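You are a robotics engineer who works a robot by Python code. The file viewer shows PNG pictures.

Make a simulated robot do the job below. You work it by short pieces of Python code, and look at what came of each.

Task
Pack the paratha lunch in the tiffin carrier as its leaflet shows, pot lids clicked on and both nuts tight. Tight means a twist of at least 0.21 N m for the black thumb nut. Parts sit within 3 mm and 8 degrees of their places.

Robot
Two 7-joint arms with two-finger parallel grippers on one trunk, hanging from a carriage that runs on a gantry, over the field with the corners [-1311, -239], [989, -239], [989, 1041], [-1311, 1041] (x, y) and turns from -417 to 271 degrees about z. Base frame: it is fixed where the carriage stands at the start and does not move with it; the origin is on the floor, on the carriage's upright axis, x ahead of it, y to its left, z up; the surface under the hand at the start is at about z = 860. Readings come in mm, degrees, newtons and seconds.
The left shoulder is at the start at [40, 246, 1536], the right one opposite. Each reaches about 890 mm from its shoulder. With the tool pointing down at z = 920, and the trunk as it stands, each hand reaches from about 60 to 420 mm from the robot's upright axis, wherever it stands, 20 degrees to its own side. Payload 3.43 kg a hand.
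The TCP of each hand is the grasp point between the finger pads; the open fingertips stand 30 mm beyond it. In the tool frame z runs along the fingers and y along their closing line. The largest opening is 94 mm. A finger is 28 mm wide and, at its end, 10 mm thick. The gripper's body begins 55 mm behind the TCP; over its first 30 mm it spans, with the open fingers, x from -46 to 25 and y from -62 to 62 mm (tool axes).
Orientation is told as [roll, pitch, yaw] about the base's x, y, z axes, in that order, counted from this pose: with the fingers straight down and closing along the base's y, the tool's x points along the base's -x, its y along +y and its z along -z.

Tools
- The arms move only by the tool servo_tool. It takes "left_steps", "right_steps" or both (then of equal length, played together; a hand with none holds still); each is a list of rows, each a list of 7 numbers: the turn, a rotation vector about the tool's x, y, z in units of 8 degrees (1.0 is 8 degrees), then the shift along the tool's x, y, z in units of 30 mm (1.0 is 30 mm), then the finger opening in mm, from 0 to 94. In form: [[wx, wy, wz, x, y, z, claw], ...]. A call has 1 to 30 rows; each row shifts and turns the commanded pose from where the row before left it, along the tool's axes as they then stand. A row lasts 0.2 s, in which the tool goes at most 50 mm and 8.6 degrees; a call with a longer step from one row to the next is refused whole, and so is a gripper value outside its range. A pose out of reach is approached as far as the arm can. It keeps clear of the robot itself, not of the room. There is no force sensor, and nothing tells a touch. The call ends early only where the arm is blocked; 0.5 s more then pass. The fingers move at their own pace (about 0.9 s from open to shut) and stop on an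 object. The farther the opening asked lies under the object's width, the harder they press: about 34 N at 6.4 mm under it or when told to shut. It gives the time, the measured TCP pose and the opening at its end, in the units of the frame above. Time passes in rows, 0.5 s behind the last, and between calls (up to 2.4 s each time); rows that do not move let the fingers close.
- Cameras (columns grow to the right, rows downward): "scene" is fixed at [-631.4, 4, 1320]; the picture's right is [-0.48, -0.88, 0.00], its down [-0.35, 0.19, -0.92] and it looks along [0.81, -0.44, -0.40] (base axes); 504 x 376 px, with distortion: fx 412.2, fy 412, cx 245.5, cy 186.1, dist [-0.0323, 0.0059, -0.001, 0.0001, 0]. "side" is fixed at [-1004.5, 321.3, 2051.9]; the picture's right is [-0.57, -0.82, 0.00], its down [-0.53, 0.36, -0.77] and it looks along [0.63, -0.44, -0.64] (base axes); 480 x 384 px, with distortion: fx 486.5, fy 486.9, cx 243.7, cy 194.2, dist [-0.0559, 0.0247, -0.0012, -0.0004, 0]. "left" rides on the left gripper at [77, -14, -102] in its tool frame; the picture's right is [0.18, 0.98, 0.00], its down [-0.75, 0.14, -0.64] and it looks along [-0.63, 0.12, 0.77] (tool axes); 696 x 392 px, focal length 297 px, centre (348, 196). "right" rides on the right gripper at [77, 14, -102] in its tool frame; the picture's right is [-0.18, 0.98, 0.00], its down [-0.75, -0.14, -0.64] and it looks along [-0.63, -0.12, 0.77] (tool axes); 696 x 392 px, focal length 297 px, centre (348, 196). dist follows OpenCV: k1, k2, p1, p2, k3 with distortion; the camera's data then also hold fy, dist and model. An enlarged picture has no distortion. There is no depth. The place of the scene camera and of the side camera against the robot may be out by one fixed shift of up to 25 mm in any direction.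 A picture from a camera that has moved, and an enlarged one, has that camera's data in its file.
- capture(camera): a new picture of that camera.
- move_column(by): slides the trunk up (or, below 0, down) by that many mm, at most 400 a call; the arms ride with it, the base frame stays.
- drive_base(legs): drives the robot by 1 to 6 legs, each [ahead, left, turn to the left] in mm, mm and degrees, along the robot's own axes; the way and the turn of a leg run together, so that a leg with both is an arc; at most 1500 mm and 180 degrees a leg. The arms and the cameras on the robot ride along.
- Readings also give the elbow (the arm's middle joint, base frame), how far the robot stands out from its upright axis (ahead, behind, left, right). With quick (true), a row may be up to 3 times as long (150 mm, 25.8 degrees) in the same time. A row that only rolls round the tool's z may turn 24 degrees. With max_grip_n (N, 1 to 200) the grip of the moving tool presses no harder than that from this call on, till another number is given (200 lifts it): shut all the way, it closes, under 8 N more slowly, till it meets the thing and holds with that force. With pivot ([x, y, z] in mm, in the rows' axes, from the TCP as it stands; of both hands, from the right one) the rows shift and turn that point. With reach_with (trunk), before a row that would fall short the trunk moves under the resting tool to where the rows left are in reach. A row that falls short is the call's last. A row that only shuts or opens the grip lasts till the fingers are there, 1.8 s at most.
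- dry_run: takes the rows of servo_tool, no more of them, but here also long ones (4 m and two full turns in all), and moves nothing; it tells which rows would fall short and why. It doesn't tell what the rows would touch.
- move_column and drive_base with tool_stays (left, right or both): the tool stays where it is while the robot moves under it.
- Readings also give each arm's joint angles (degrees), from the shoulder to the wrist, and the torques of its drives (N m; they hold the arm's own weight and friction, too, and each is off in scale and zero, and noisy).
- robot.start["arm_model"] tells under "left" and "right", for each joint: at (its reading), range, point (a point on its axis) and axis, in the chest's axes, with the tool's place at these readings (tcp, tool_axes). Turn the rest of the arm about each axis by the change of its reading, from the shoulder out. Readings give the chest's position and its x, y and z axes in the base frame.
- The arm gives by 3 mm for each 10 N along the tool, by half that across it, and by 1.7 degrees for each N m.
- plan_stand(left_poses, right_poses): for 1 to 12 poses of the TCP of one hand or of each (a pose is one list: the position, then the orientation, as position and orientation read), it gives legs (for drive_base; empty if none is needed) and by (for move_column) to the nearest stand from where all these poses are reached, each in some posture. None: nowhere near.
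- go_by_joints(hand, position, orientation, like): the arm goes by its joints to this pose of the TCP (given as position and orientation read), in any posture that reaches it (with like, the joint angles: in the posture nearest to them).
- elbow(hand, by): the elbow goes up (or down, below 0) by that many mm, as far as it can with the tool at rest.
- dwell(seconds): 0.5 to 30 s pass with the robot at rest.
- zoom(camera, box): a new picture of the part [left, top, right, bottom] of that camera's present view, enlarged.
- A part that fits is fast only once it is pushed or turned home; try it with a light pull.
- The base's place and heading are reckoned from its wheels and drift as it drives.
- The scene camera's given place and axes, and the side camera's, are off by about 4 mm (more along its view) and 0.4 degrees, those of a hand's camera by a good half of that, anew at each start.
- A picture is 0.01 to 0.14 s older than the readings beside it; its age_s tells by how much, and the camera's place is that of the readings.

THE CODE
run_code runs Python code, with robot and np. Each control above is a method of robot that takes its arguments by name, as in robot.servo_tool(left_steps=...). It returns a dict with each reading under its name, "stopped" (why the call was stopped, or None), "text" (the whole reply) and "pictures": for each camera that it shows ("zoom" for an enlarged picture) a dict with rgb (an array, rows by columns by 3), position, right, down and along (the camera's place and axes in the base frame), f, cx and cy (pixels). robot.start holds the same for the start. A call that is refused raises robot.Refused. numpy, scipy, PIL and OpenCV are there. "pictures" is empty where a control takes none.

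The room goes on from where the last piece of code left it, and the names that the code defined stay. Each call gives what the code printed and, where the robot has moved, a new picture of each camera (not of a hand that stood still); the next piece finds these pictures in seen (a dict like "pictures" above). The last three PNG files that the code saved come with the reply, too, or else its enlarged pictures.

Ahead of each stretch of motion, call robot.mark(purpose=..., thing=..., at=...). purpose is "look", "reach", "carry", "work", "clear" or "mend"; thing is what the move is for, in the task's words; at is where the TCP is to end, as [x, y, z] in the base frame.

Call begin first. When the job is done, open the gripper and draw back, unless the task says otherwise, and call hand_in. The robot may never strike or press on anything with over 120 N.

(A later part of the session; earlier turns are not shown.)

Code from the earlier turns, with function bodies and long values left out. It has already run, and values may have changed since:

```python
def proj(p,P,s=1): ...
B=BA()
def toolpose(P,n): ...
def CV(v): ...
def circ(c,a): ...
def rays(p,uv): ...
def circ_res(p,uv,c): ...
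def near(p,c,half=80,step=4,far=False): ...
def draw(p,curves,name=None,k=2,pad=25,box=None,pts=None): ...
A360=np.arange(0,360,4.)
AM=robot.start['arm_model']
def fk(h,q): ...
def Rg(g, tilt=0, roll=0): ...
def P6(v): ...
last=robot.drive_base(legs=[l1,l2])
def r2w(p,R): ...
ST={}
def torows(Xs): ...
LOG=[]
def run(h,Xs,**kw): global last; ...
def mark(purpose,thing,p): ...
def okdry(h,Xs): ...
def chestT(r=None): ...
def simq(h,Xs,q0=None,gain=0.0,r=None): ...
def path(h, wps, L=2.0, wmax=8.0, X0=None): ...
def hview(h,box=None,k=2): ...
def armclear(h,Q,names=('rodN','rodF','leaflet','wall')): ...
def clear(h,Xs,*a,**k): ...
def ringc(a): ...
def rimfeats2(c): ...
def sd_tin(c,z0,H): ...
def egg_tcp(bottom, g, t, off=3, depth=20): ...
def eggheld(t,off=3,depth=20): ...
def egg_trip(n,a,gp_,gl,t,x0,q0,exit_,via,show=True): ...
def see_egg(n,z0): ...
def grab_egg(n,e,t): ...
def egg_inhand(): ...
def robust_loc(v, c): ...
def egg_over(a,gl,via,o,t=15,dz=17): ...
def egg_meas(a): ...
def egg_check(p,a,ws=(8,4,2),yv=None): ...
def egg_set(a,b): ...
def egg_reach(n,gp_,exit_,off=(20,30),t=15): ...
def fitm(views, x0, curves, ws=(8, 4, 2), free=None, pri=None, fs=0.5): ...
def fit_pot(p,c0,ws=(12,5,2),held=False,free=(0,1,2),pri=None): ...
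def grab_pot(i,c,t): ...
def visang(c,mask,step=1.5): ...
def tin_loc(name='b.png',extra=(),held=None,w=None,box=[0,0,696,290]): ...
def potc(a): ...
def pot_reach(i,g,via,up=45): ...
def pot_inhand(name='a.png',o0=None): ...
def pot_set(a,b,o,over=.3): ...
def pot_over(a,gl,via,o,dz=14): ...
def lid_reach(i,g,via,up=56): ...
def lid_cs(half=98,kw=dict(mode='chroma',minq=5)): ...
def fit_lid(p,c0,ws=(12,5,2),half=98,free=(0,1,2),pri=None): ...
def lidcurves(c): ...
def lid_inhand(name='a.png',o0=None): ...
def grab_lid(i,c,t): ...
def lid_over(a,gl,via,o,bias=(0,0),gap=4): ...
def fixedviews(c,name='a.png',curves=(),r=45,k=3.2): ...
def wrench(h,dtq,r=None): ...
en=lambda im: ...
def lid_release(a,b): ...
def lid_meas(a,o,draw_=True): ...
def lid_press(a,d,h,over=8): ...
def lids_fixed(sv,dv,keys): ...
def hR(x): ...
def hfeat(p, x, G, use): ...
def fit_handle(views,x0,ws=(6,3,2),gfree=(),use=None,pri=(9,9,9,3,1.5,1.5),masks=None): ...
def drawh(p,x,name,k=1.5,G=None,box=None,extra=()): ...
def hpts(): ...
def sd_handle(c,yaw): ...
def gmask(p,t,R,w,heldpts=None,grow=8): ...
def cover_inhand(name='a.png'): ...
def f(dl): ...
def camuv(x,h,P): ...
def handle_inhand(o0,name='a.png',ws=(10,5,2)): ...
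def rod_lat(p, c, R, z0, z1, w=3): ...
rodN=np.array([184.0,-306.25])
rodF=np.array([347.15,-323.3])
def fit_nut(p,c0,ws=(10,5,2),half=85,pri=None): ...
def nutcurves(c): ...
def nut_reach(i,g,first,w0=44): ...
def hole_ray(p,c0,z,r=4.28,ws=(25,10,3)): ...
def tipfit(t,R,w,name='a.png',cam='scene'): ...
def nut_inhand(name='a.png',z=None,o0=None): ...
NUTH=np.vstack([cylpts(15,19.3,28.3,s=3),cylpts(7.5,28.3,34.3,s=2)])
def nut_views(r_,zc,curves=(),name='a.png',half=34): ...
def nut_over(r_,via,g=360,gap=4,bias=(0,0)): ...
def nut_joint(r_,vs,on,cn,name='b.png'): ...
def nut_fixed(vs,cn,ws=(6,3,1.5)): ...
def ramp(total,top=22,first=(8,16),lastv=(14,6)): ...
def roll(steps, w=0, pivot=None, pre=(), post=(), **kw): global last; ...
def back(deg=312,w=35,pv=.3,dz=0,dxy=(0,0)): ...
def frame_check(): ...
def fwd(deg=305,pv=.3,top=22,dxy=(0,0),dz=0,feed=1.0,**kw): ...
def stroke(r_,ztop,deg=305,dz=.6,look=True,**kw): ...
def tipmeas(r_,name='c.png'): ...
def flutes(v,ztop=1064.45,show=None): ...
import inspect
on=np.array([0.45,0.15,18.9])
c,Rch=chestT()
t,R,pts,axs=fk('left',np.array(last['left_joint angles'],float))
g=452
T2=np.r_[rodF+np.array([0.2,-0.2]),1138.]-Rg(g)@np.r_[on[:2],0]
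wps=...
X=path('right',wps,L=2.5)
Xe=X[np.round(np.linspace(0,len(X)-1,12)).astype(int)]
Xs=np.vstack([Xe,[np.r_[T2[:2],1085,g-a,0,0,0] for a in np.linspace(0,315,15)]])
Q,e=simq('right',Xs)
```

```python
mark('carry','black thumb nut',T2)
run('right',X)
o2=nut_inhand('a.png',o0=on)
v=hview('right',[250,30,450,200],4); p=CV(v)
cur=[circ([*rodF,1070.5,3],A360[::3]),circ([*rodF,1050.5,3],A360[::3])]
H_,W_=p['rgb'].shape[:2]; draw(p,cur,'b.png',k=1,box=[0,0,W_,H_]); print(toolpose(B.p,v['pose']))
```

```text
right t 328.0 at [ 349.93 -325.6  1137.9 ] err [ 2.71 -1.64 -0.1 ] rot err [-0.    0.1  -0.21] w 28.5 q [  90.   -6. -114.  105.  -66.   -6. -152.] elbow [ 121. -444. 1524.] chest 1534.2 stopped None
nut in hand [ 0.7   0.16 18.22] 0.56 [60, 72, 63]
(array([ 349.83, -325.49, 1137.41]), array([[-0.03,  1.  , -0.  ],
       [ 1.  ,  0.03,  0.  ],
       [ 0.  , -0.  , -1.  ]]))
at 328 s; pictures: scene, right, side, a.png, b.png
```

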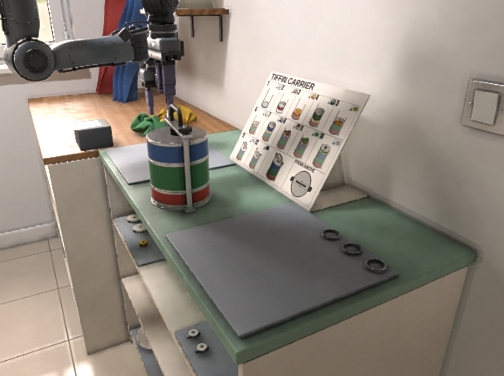

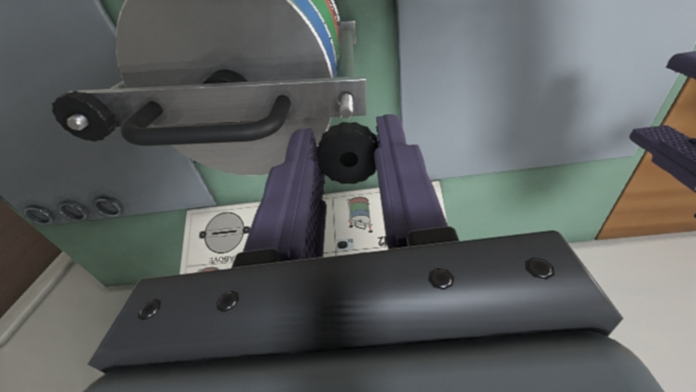

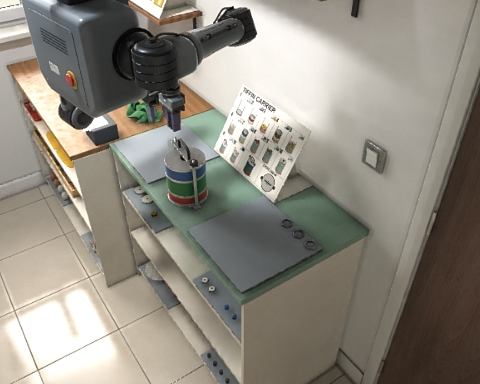

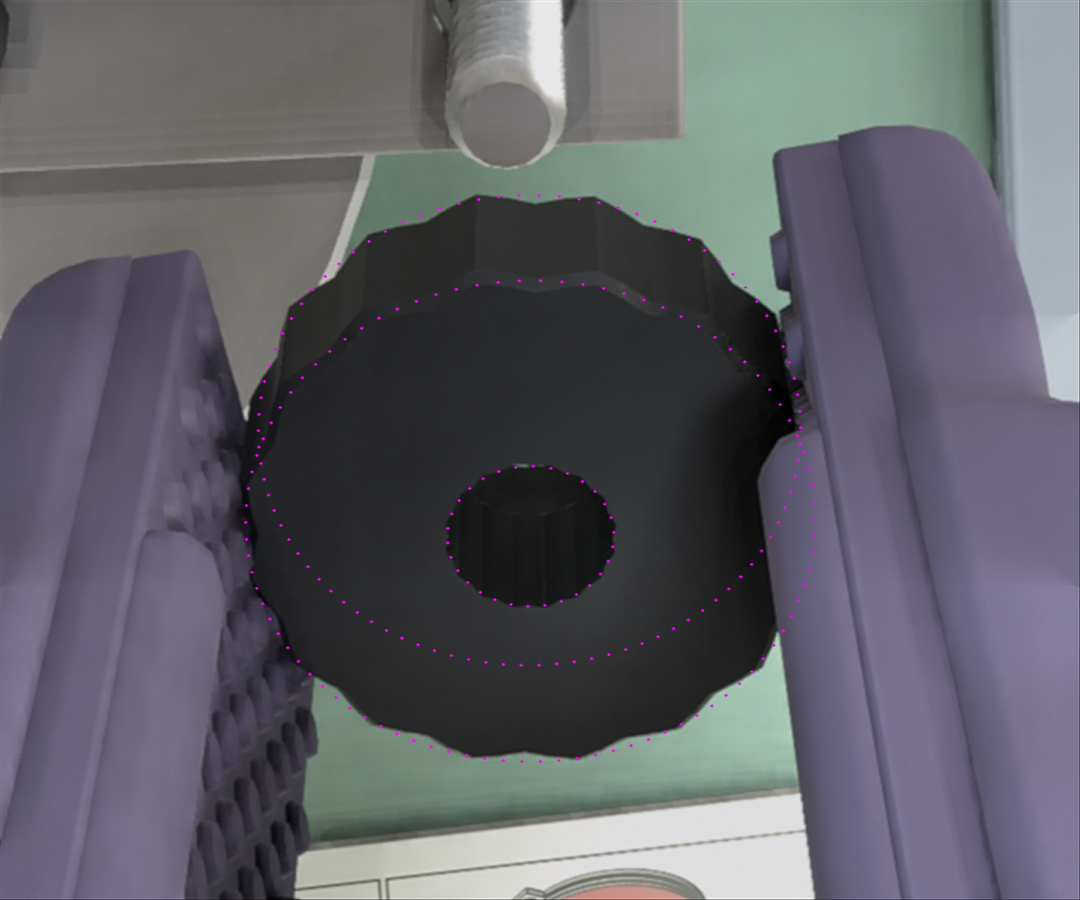

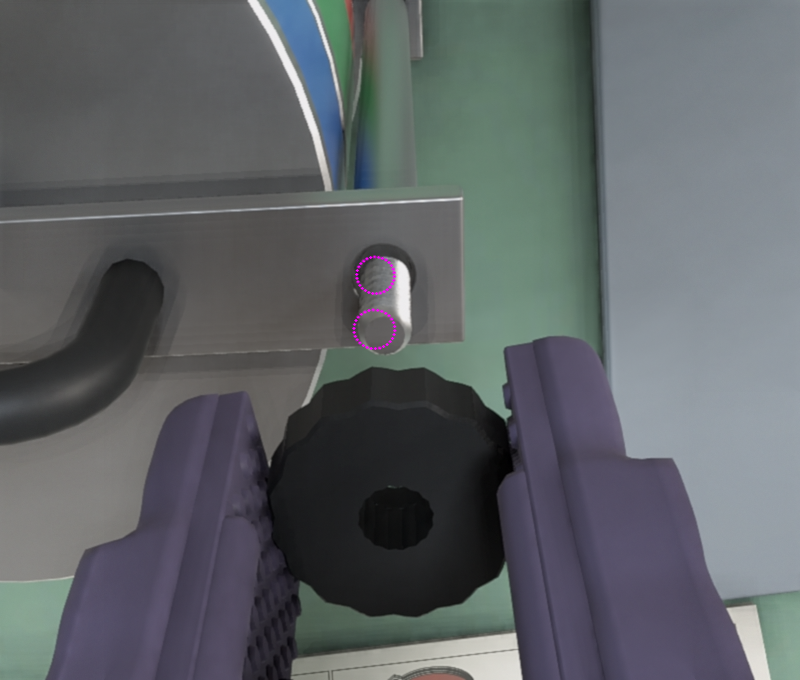

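```python
def tip2(box,c0,name,z=1070.5):
    vh=hview('right',box,6); p=CV(vh); t,R=toolpose(B.p,vh['pose']); best=None
    for dx in(-1,0,1,2):
        for dy in(-1,0,1):
            try: xr,r,n,ob=fitm([p],[c0[0]+dx,c0[1]+dy,z,3.0],[(lambda x:x,lambda p,c:np.arange(0,360,6.),dict(sign=-1,minq=2),1)],ws=(9,4,2),free=(0,1,3))
            except ValueError: continue
            if n[0]>5:
                sc=(np.abs(circ_res(p,ob[0][3],xr))<.6).sum()
                if best is None or sc>best[0]: best=(sc,xr,r,n)
    sc,xr,r,n=best; print('tip',xr,'in tool',R.T@(xr[:3]-t),'inl',sc,r,n); u=proj(p,[xr[:3]])[0]
    im=draw(p,[circ(xr,A360[::3]),circ([*xr[:2],z-1,4],A360[::3]),circ([*xr[:2],1050.5,4],A360[::3])],name,k=3,box=[int(u[0]-120),int(max(0,u[1]-170)),int(u[0]+120),int(u[1]+90)])
    return xr,t,R,vh
xr,t,R,vh=tip2([290,65,406,130],rodF,'a.png')
xn,t,R,vn=tip2([20,85,136,150],rodN,'b.png')
print(np.linalg.norm(xr[:2]-xn[:2]),np.linalg.norm(rodF-rodN))
print('nut',t+R@o2, t+R@on)
print(last['right_position'],last['right_orientation'])
```

```text
tip [ 348.67 -323.67 1070.5     3.95] in tool [ 1.84 -0.97 66.91] inl 48 0.21 [53]
tip [ 186.71 -306.67 1070.5     3.96] in tool [  23.84 -162.34   67.21] inl 40 0.24 [41]
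162.85662738136955 164.03848633781035
nut [ 349.93 -324.79 1119.18] [ 349.93 -325.04 1118.51]
[350.4, -324.5, 1137.9] [-0.1, 0.0, -88.2]
at 328 s; pictures: a.png, b.png
```

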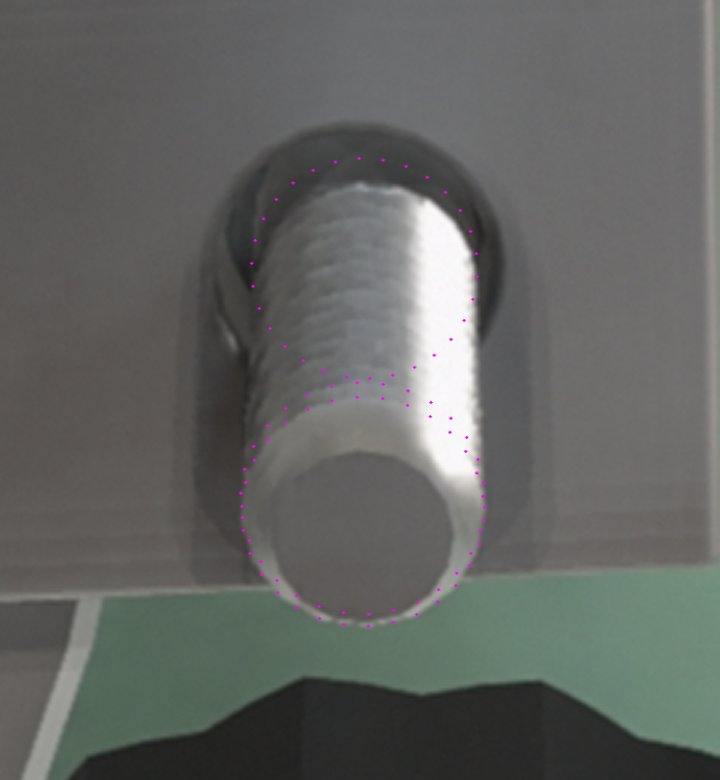

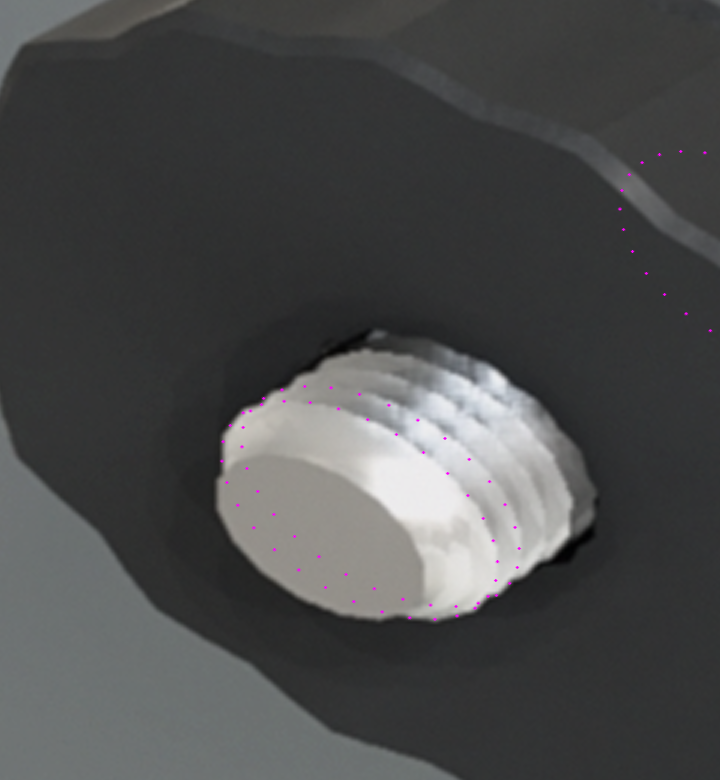

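```python
def tip3(vh,c0,name,z=1070.5,sign=1):
    p=CV(vh); t,R=toolpose(B.p,vh['pose'])
    xr,r,n,ob=fitm([p],[c0[0],c0[1],z,3.0],[(lambda x:x,lambda p,c:np.arange(0,360,6.),dict(sign=sign,minq=2),1)],ws=(5,3,2),free=(0,1,3))
    print('tip',xr,'in tool',R.T@(xr[:3]-t),r,n); u=proj(p,[xr[:3]])[0]
    im=draw(p,[circ(xr,A360[::3])],name,k=3,box=[int(u[0]-120),int(max(0,u[1]-170)),int(u[0]+120),int(u[1]+90)])
    return xr
xr2=tip3(vh,[348.67,-324.6],'a.png')
xn2=tip3(vn,[185.0,-307.5],'b.png')
print(np.linalg.norm(xr2[:2]-xn2[:2]))
```

```text
tip [ 348.53 -324.48 1070.5     2.95] in tool [ 1.04 -1.14 66.91] 0.21 [55]
tip [ 184.75 -307.3  1070.5     2.97] in tool [  23.26 -164.31   67.22] 0.04 [31]
164.68042016811805
at 328 s; pictures: a.png, b.png
```

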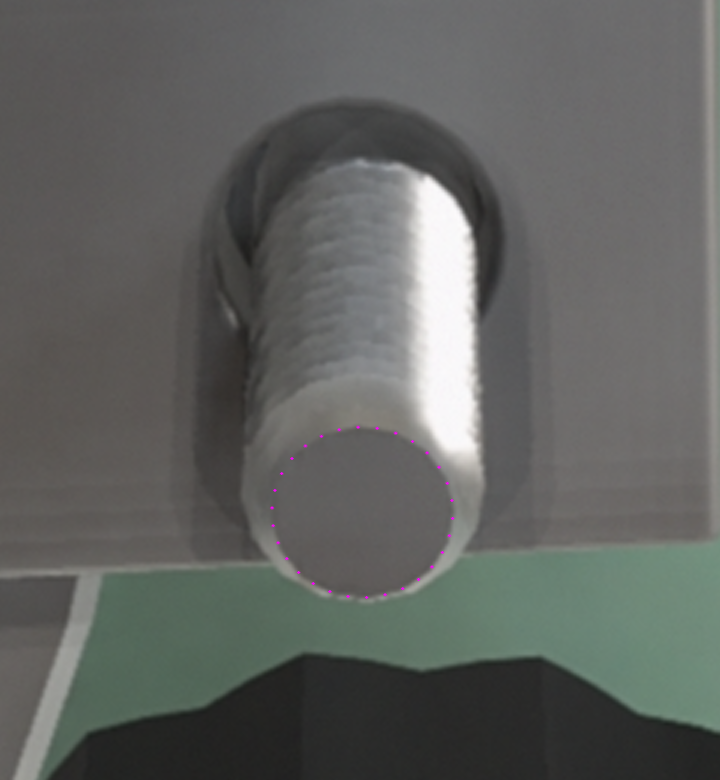

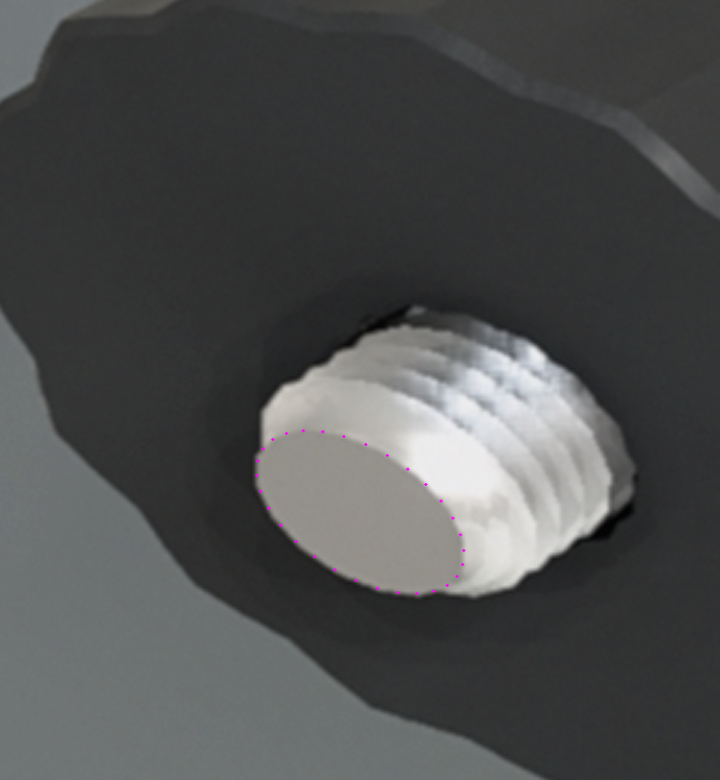

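```python
for h,x,r in LOG[-28:]:
    if h!='right': continue
    pw=r2w(np.array(r['right_position']),np.eye(3))[0] if 'r2w' in globals() else None
    print(np.round(x[:4],1),np.round(pw-x[:3],2),r['right_orientation'],r['time_s'])
print(last['text'][:1500])
```

```text
[ -12.6 -232.8  928.   360.1] [-0.17  0.26  0.83] [0.1, 0.0, 179.9] 246.7
[ 266.  -316.2 1136.2  354. ] [ 0.78 -1.28  1.6 ] [0.1, 0.1, 173.9] 250.7
[ 265.3 -315.2 1124.2  354.2] [ 0.13 -0.63  0.8 ] [0.0, 0.2, 174.3] 252.0
[ 265.7 -314.8 1103.8  354.2] [-0.62 -0.78  1.4 ] [0.0, 0.1, 174.3] 253.6
[-137.6 -225.8  933.7  348. ] [ 0.55 -1.4   2.5 ] [0.0, -0.4, 168.3] 257.3
[-137.4 -225.6  900.7  348. ] [ 1.15 -0.35  1.3 ] [0.0, -0.4, 168.2] 260.0
[ 184.  -306.8 1108.6  360. ] [ 0.53 -1.52  0.7 ] [0.1, -0.2, 179.8] 263.9
[ 183.2 -305.9 1099.9  360. ] [0.38 0.43 0.2 ] [0.1, -0.2, 179.8] 265.2
[ 183.2 -306.  1093.9  360. ] [ 1.78 -0.62  0.6 ] [0.1, -0.2, 179.8] 266.3
[ 183.2 -306.  1085.9  360. ] [1.58 0.28 3.1 ] [0.1, -0.1, 179.9] 267.3
[ 184.  -306.3 1085.9  140. ] [ 0.19 -0.13  2.8 ] [0.0, 0.4, -39.7] 270.6
[ 183.8 -306.4 1085.9  452. ] [ 1.8  -0.12  0.8 ] [0.0, -0.2, -87.8] 274.6
[ 183.2 -306.1 1085.9  147. ] [-0.34 -1.16 -0.2 ] [0.0, 0.0, -33.1] 279.9
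[ 182.9 -306.2 1086.5  452. ] [ 0.6  -1.12  1.2 ] [0.1, -0.2, -88.0] 284.6
[ 183.2 -306.1 1085.5  147. ] [ 1.56 -1.16  0.4 ] [0.0, 0.1, -32.9] 289.0
[ 182.9 -306.2 1086.1  452. ] [ 1.1  -0.52  0.2 ] [-0.1, -0.2, -87.9] 293.3
[ 183.2 -306.1 1085.1  147. ] [ 0.76 -0.76  0.6 ] [-0.1, 0.1, -32.9] 297.9
[ 182.9 -306.2 1085.4  452. ] [ 1.1  -1.02  0.6 ] [0.0, 0.0, -88.0] 302.0
[ 183.4 -305.9 1084.4  147. ] [ 1.77 -1.97  1.2 ] [0.1, 0.1, -32.9] 307.2
[ 183.3 -306.  1084.4  132. ] [ 1.77 -2.05  1.2 ] [0.1, 0.0, -47.7] 308.1
[ 183.3 -305.3 1084.4  222. ] [ 1.13 -1.26  1.1 ] [0.1, 0.1, 42.2] 310.3
[ 183.4 -305.5 1084.4  197. ] [ 0.73 -0.87  0.9 ] [0.0, 0.1, 16.9] 312.8
[ 183.4 -305.6 1084.4  189. ] [ 1.21 -0.6   0.9 ] [0.0, 0.2, 9.4] 313.6
[ 183.4 -305.6 1084.4  184. ] [ 1.71 -1.26  0.5 ] [-0.1, 0.1, 5.1] 314.2
[-206.7 -234.9  933.7  315. ] [ 2.04 -0.19  0.1 ] [0.2, 0.0, 134.8] 319.9
[-206.6 -235.3  901.7  315. ] [ 0.94 -0.59  0.  ] [0.0, 0.0, 134.7] 322.7
[ 347.2 -324.  1138.   452. ] [ 2.71 -1.64 -0.1 ] [-0.1, 0.0, -88.2] 328.0
time_s: 328.0
left_position: [599.8, -378.6, 1030.9]
left_orientation: [0.0, 0.1, 179.7]
left_width: 50.2
left_joint angles: [-5.9, 2.3, 3.5, 104.6, 16.1, -99.2, -119.5]
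left_joint torques: [9.54, 1.08, 0.52, 9.28, -0.06, 0.02, -0.27]
left_elbow: [497.4, -35.1, 1193.6]
right_position: [350.4, -324.5, 1137.9]
right_orientation: [-0.1, 0.0, -88.2]
right_width: 28.5
right_joint angles: [89.7, -6.1, -114.4, 105.1, -66.5, -6.3, -151.8]
right_joint torques: [16.69, 0.5, 9.98, 0.24, -0.01, 0.03, 0.09]
right_elbow: [121.3, -444.1, 1523.8]
right joints allow a turn about the tool's z of: [330.0, -30.0]
trunk travel left (down, up): [-689.0, 92.0]
robot x, y, heading: [231.1, -42.5, -80.1]
stands out: [445.0, 94.0, 407.0, 309.0]
chest position: [233.4, -45.4, 1534.2]
chest axes: [[0.1749, -0.9846, 0.0], [0.9846, 0.1749, 0.0], [0.0, 0.0, 1.0]]
at 328 s; pictures: none, as the robot has not moved
```

```python
v0=hview('right',[290,65,406,130],6); p0=CV(v0); t0,R0=toolpose(B.p,v0['pose'])
xh,r,n,ob=fitm([p0],[xr2[0],xr2[1],1050.5,5.2],[(lambda x:x,lambda p,c:near(p,c,95,4),dict(minq=2),1)],ws=(10,5,3),free=(0,1,3)); print('bar hole',xh,r,n,'rel tip',xh[:2]-xr2[:2])
T3=ST['right'][:3]+np.array([-1.25,0.6,-30])
X=path('right',[dict(p=T3+[0,0,12],v=14),dict(p=T3,v=9)]); print(np.round(X[:,:3],1))
run('right',X)
v1=hview('right',[290,85,406,150],6); p1=CV(v1); t1,R1=toolpose(B.p,v1['pose'])
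H_,W_=p1['rgb'].shape[:2]; draw(p1,[circ(xh,A360[::3])],'b.png',k=1.5,box=[0,0,W_,H_]); H_,W_=p0['rgb'].shape[:2]; draw(p0,[circ(xh,A360[::3])],'a.png',k=1.5,box=[0,0,W_,H_]); print(t0,t1)
```

```text
bar hole [ 348.6  -323.27 1050.5     4.87] 0.47 [38] rel tip [0.07 1.21]
[[ 347.2 -324.  1138. ]
 [ 347.  -323.8 1134.8]
 [ 346.4 -323.6 1126.1]
 [ 346.  -323.4 1116.2]
 [ 346.  -323.4 1110.1]
 [ 346.  -323.4 1108. ]]
right t 329.4 at [ 346.53 -323.1  1108.  ] err [0.56 0.26 0.  ] rot err [-0.1  -0.   -0.31] w 28.5 q [  87.   -7. -118.  102.  -64.   -9. -154.] elbow [ 122. -442. 1505.] chest 1534.2 stopped None
[ 349.83 -325.49 1137.41] [ 346.93 -324.   1107.55]
at 329 s; pictures: scene, right, side, b.png, a.png
```

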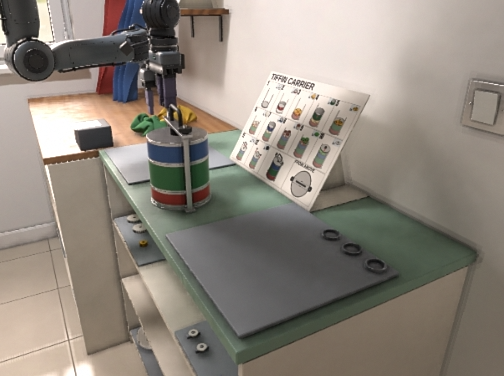

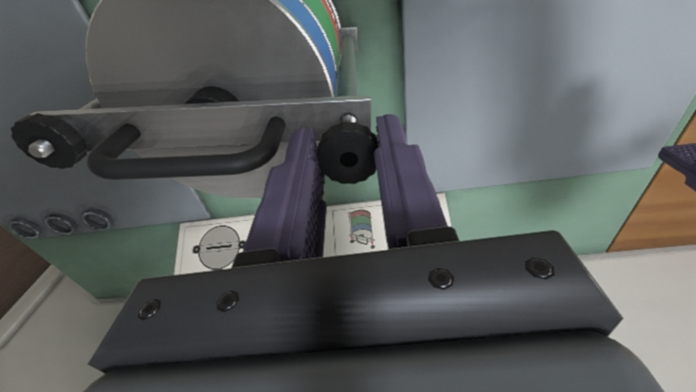

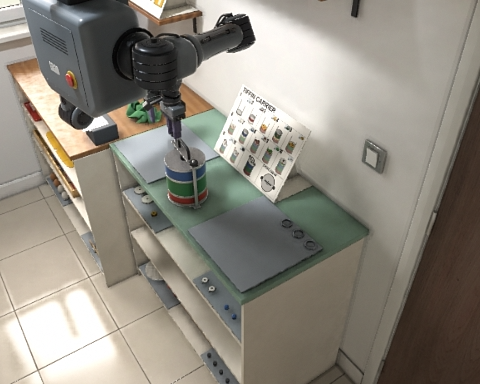

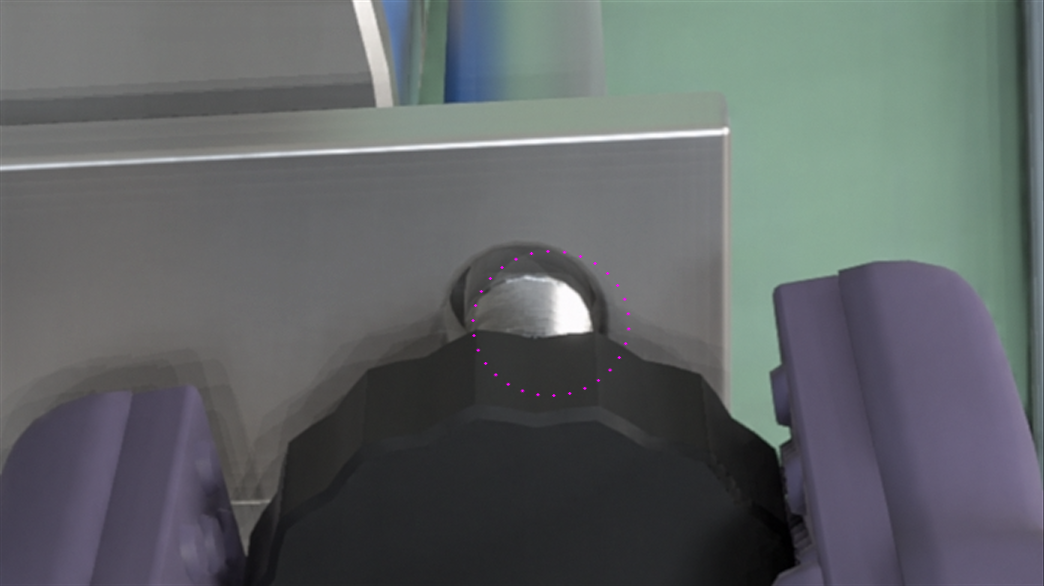

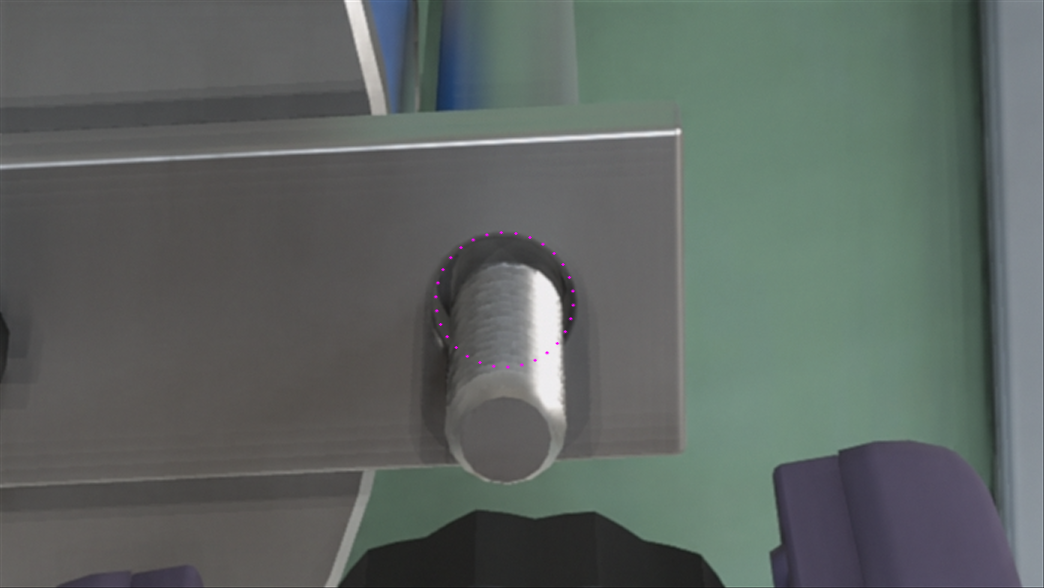

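```python
xh1,r,n,ob=fitm([p1],[xh[0]-1.6,xh[1]+.6,1050.5,4.87],[(lambda x:x,lambda p,c:near(p,c,80,4),dict(minq=2),1)],ws=(6,4,2),free=(0,1)); print('bar hole',xh1,r,n)
xh0,r,n,ob=fitm([p0],list(xh),[(lambda x:x,lambda p,c:near(p,c,80,4),dict(minq=2),1)],ws=(6,4,2),free=(0,1)); print('bar hole 0',xh0,r,n)
def bp(p,uv,z):
    d=rays(p,np.array(uv,float)); return p['position']+d*((z-p['position'][2])/d[:,2])[:,None]
c0=bp(p0,[[679/1.5,131/1.5]],1050.3)[0]; c1=bp(p1,[[727/1.5,131/1.5]],1050.3)[0]; print('corner',c0,c1,c1-c0,xh1[:2]-xh0[:2])
rod1=xr2[:3]+np.r_[(xh1[:2]-xh0[:2]+(c1-c0)[:2])/2,0]; print('rod in tool',R1.T@(rod1-t1),'nut',o2,on)
H_,W_=p1['rgb'].shape[:2]; draw(p1,[circ(xh1,A360[::3])],'b.png',k=1.5,box=[0,0,W_,H_])
```

```text
bar hole [ 347.09 -322.5  1050.5     4.87] 0.66 [34]
bar hole 0 [ 348.62 -323.27 1050.5     4.87] 0.46 [36]
corner [ 362.14 -313.44 1050.3 ] [ 360.75 -312.65 1050.3 ] [-1.38  0.79  0.  ] [-1.52  0.77]
rod in tool [ 0.34  0.17 37.05] nut [ 0.7   0.16 18.22] [ 0.45  0.15 18.9 ]
at 329 s; pictures: b.png
```

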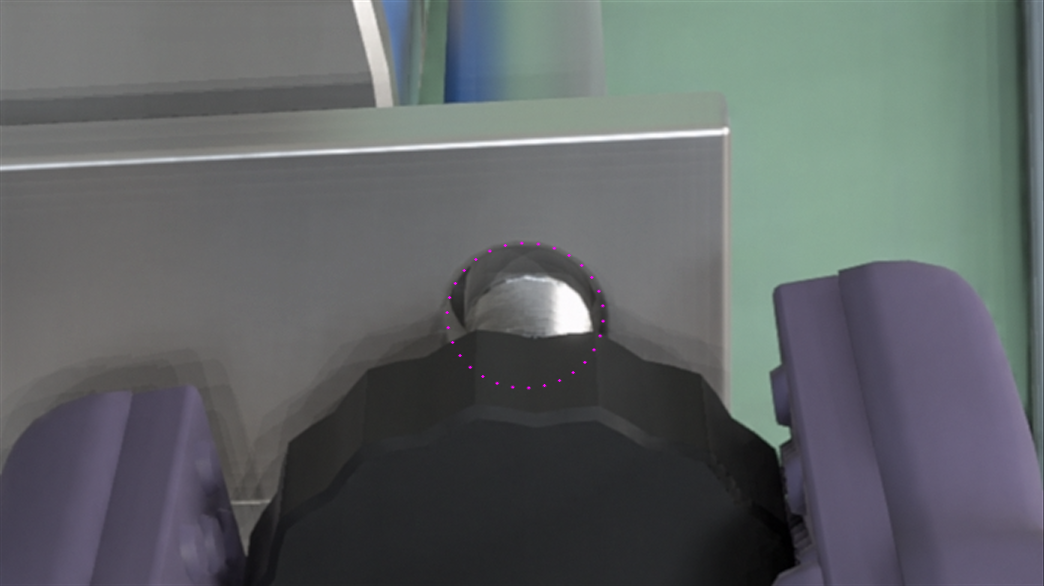

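```python
T4=ST['right'][:3].copy(); T4[2]=1085.9
Xs=np.array([np.r_[rodF,1084.4,452-a,0,0,35] for a in np.arange(0,360,8)]); clear('right',Xs,None,thr=25,sub=1,skip=('table','trays','rodF'))
Xs=np.array([np.r_[rodN,1084.4,452-a,0,0,35] for a in np.arange(0,360,8)]); clear('right',Xs,None,thr=25,sub=1,skip=('table','trays','rodN','nutN'))
X=path('right',[dict(p=T4,v=5)]); print(np.round(X[:,2],1))
mark('carry','black thumb nut',T4)
run('right',X)
o3=nut_inhand('a.png',o0=on); print(last['right_joint torques'])
```

```text
rows 44 clear: fin-handle 1.9@1084, tip-handle 3.9@1084
rows 44 clear: fin-handle 1.9@1084, tip-handle 3.9@1084
[1108.  1106.8 1103.6 1099.2 1094.7 1090.3 1087.1 1085.9]
right t 331.0 at [ 345.93 -323.4  1089.8 ] err [-0.04 -0.04  3.9 ] rot err [ 0.    0.   -0.21] w 28.5 q [  85.   -7. -119.  100.  -62.  -10. -155.] elbow [ 122. -440. 1492.] chest 1534.5 stopped None
nut in hand [ 0.8   0.16 18.18] 0.57 [58, 69, 61]
[14.13, -0.41, 6.28, -1.6, 0.1, -0.53, -0.03]
at 331 s; pictures: scene, right, side, a.png
```

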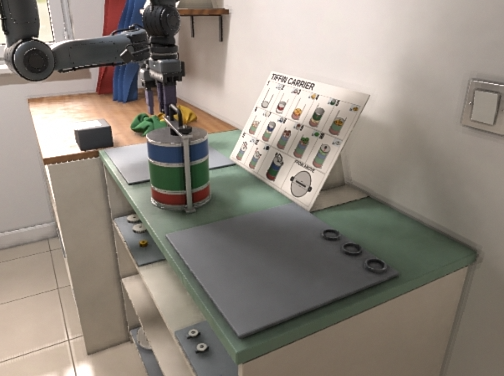

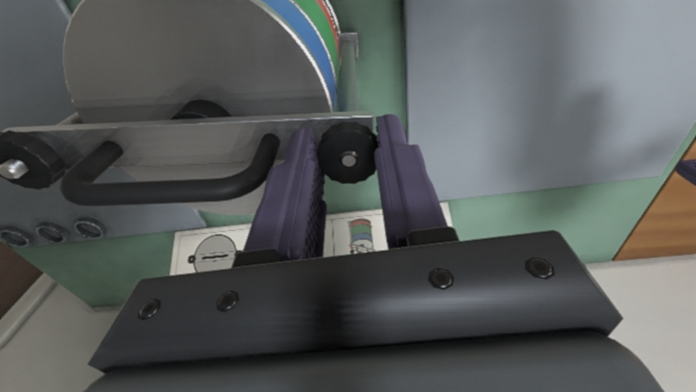

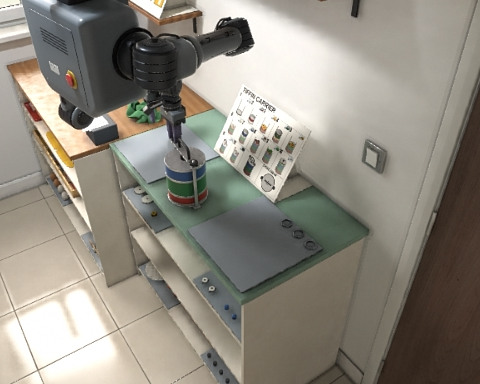

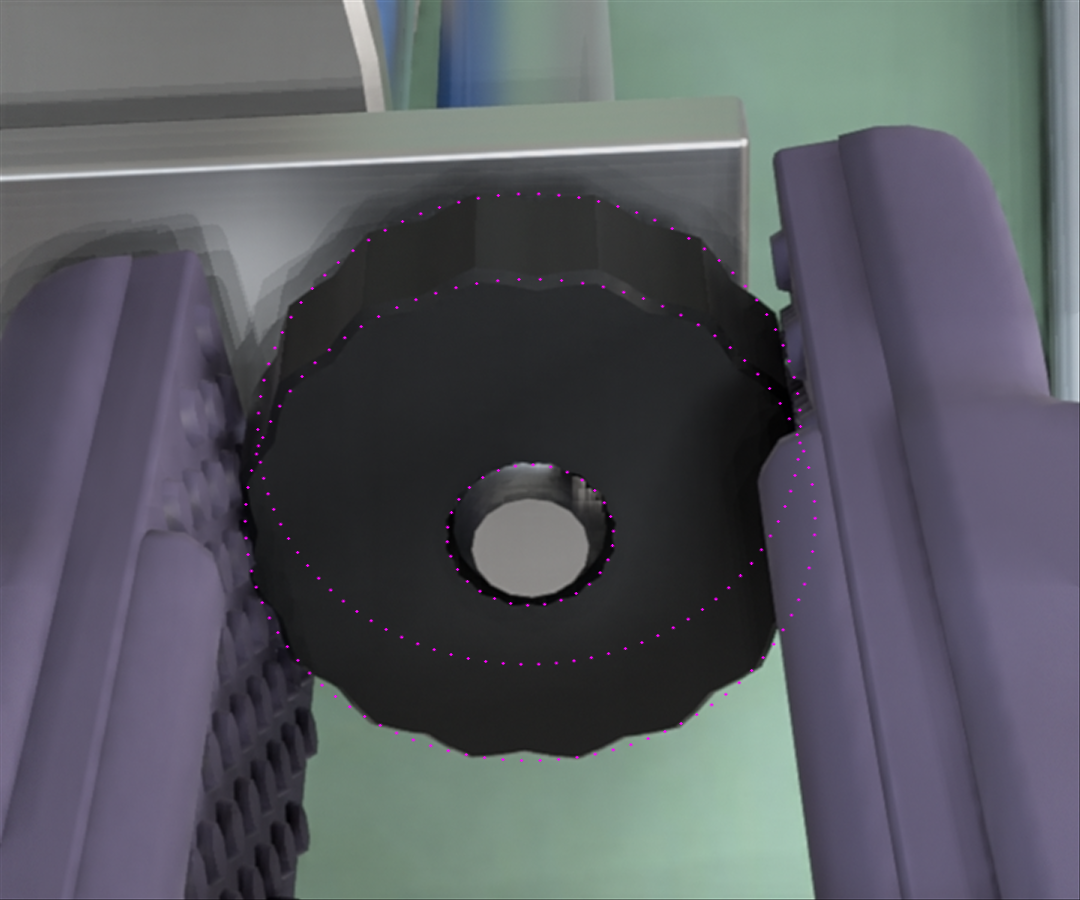

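```python
mark('work','black thumb nut',np.r_[rodF,1085])
roll(ramp(305,top=22),w=0,pivot=[.45,0,0])
o4=nut_inhand('a.png',o0=on)
try: tipmeas(rodF,None)
except Exception as e: print('tip',e)
nut_views(rodF,1066.6,nutcurves(np.r_[rodF,1068.3])+[circ([*rodF,1050.5,8],A360[::2])],name='b.png')
```

```text
right t 334.6 at [ 347.33 -324.2  1087.1 ] err [ 1.   -1.05  1.2 ] rot err [-0.11 -0.17 -0.01] w 28.5 q [  78.   -4. -112.   99.  -71.  -15.  146.] elbow [ 103. -442. 1453.] chest 1534.3 stopped None
torques [15.61, -0.89, 7.8, 0.11, -0.14, -0.42, 0.07] [30.0, -330.0]
nut in hand [ 0.82  0.19 17.79] 0.64 [54, 73, 63]
rod tip in tool [ 0.31  0.12 16.39] inliers 25 0.25 [31] tcp [ 347.18 -323.91 1086.89]
at 335 s; pictures: scene, right, side, a.png, b.png
```

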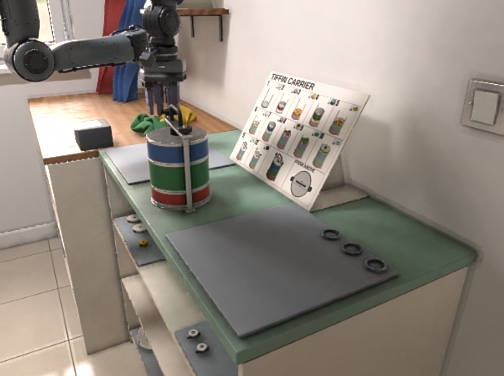

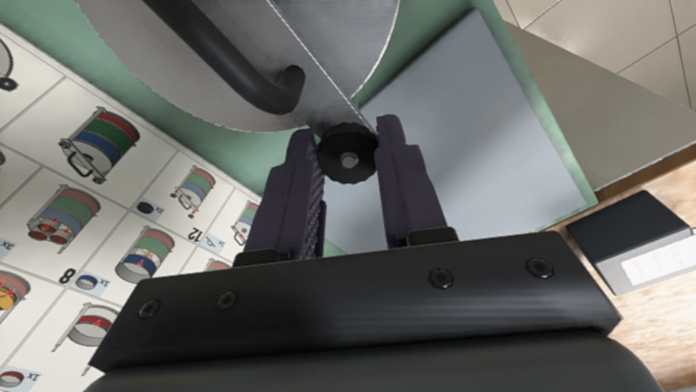

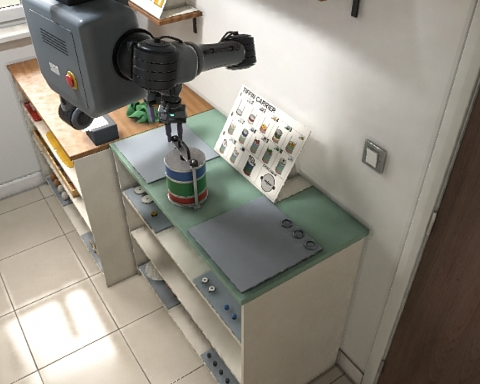

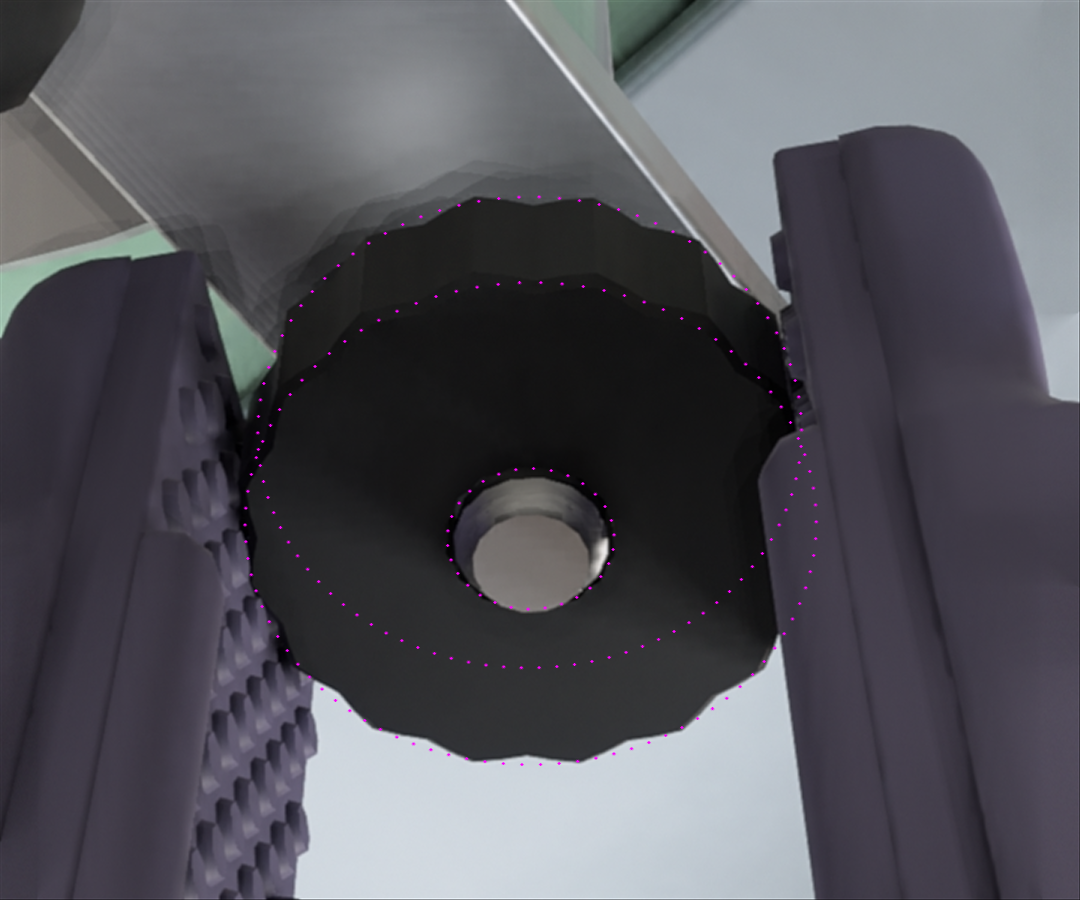

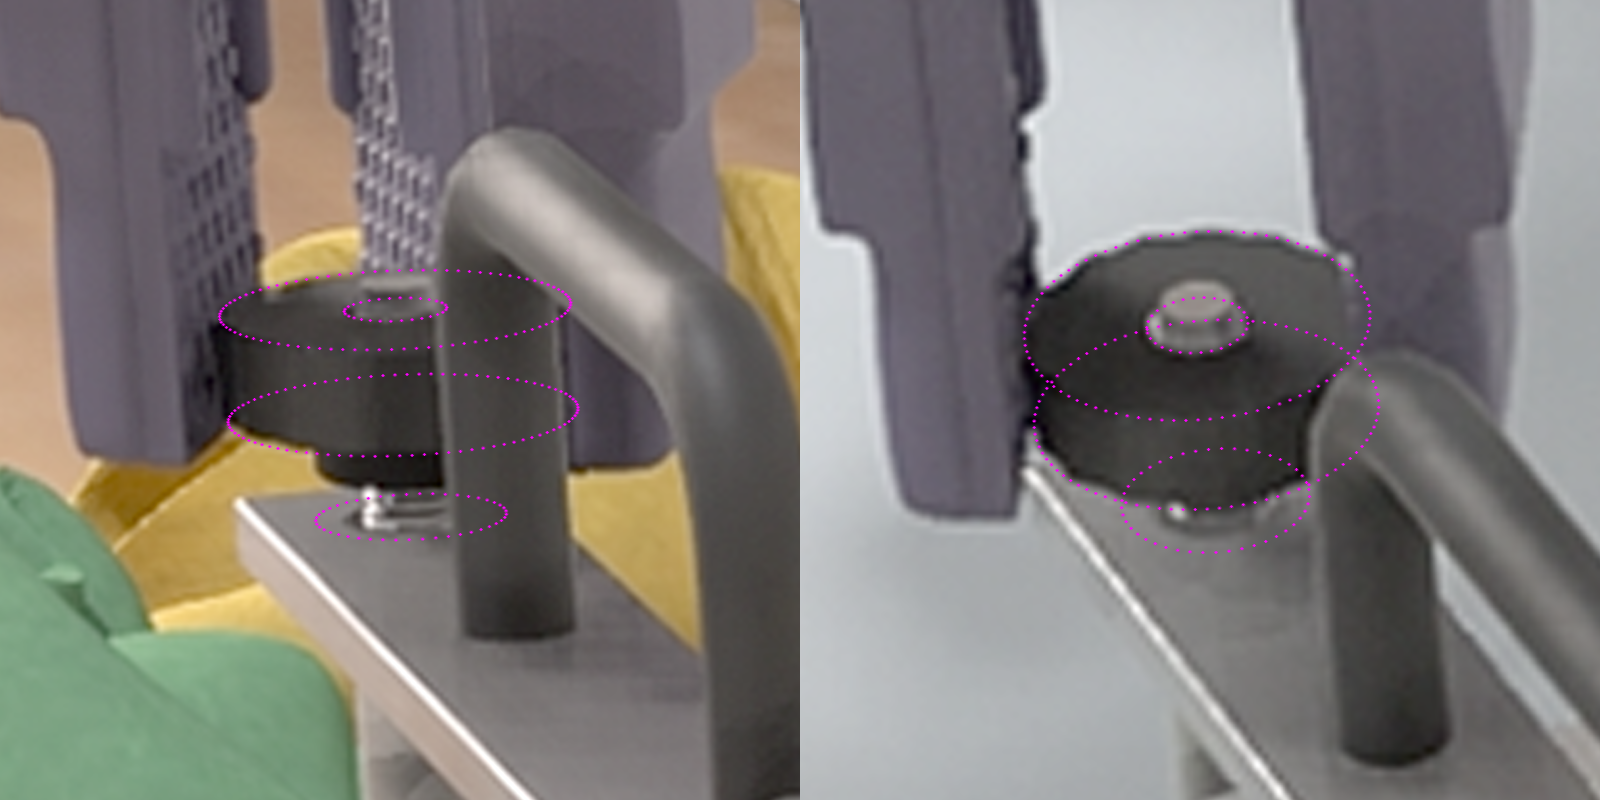

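```python
stroke(rodF,1067.25,deg=305,dz=.6)
```

```text
right t 338.9 at [ 346.43 -324.7  1085.5 ] err [ 0.34 -1.41 -1.  ] rot err [-0.4  -0.11  0.09] w 34.5 q [  88.  -10. -124.  101.  -57.   -8. -153.] elbow [ 139. -436. 1509.] chest 1537.3 stopped None
torques [16.68, -0.45, 9.04, -0.07, 0.0, 0.12, -0.01] [330.0, -30.0]
rod tip in tool [ 1.07  0.53 14.53] inliers 31 0.25 [33] tcp [ 346.84 -325.45 1085.03]
off [0.53 0.7 ]
right t 343.3 at [ 347.63 -325.2  1085.  ] err [ 1.3  -2.05 -0.5 ] rot err [ 0.05  0.08 -0.11] w 28.6 q [  76.   -4. -111.   98.  -72.  -17.  144.] elbow [ 104. -438. 1441.] chest 1535.4 stopped None
torques [16.1, -1.69, 9.88, 1.34, -0.3, -0.02, 0.06] [30.0, -330.0]
rod tip in tool [ 0.7  -0.   14.22] inliers 26 0.25 [31] tcp [ 347.87 -324.97 1084.72]
at 343 s; pictures: scene, side, c.png, a.png
```

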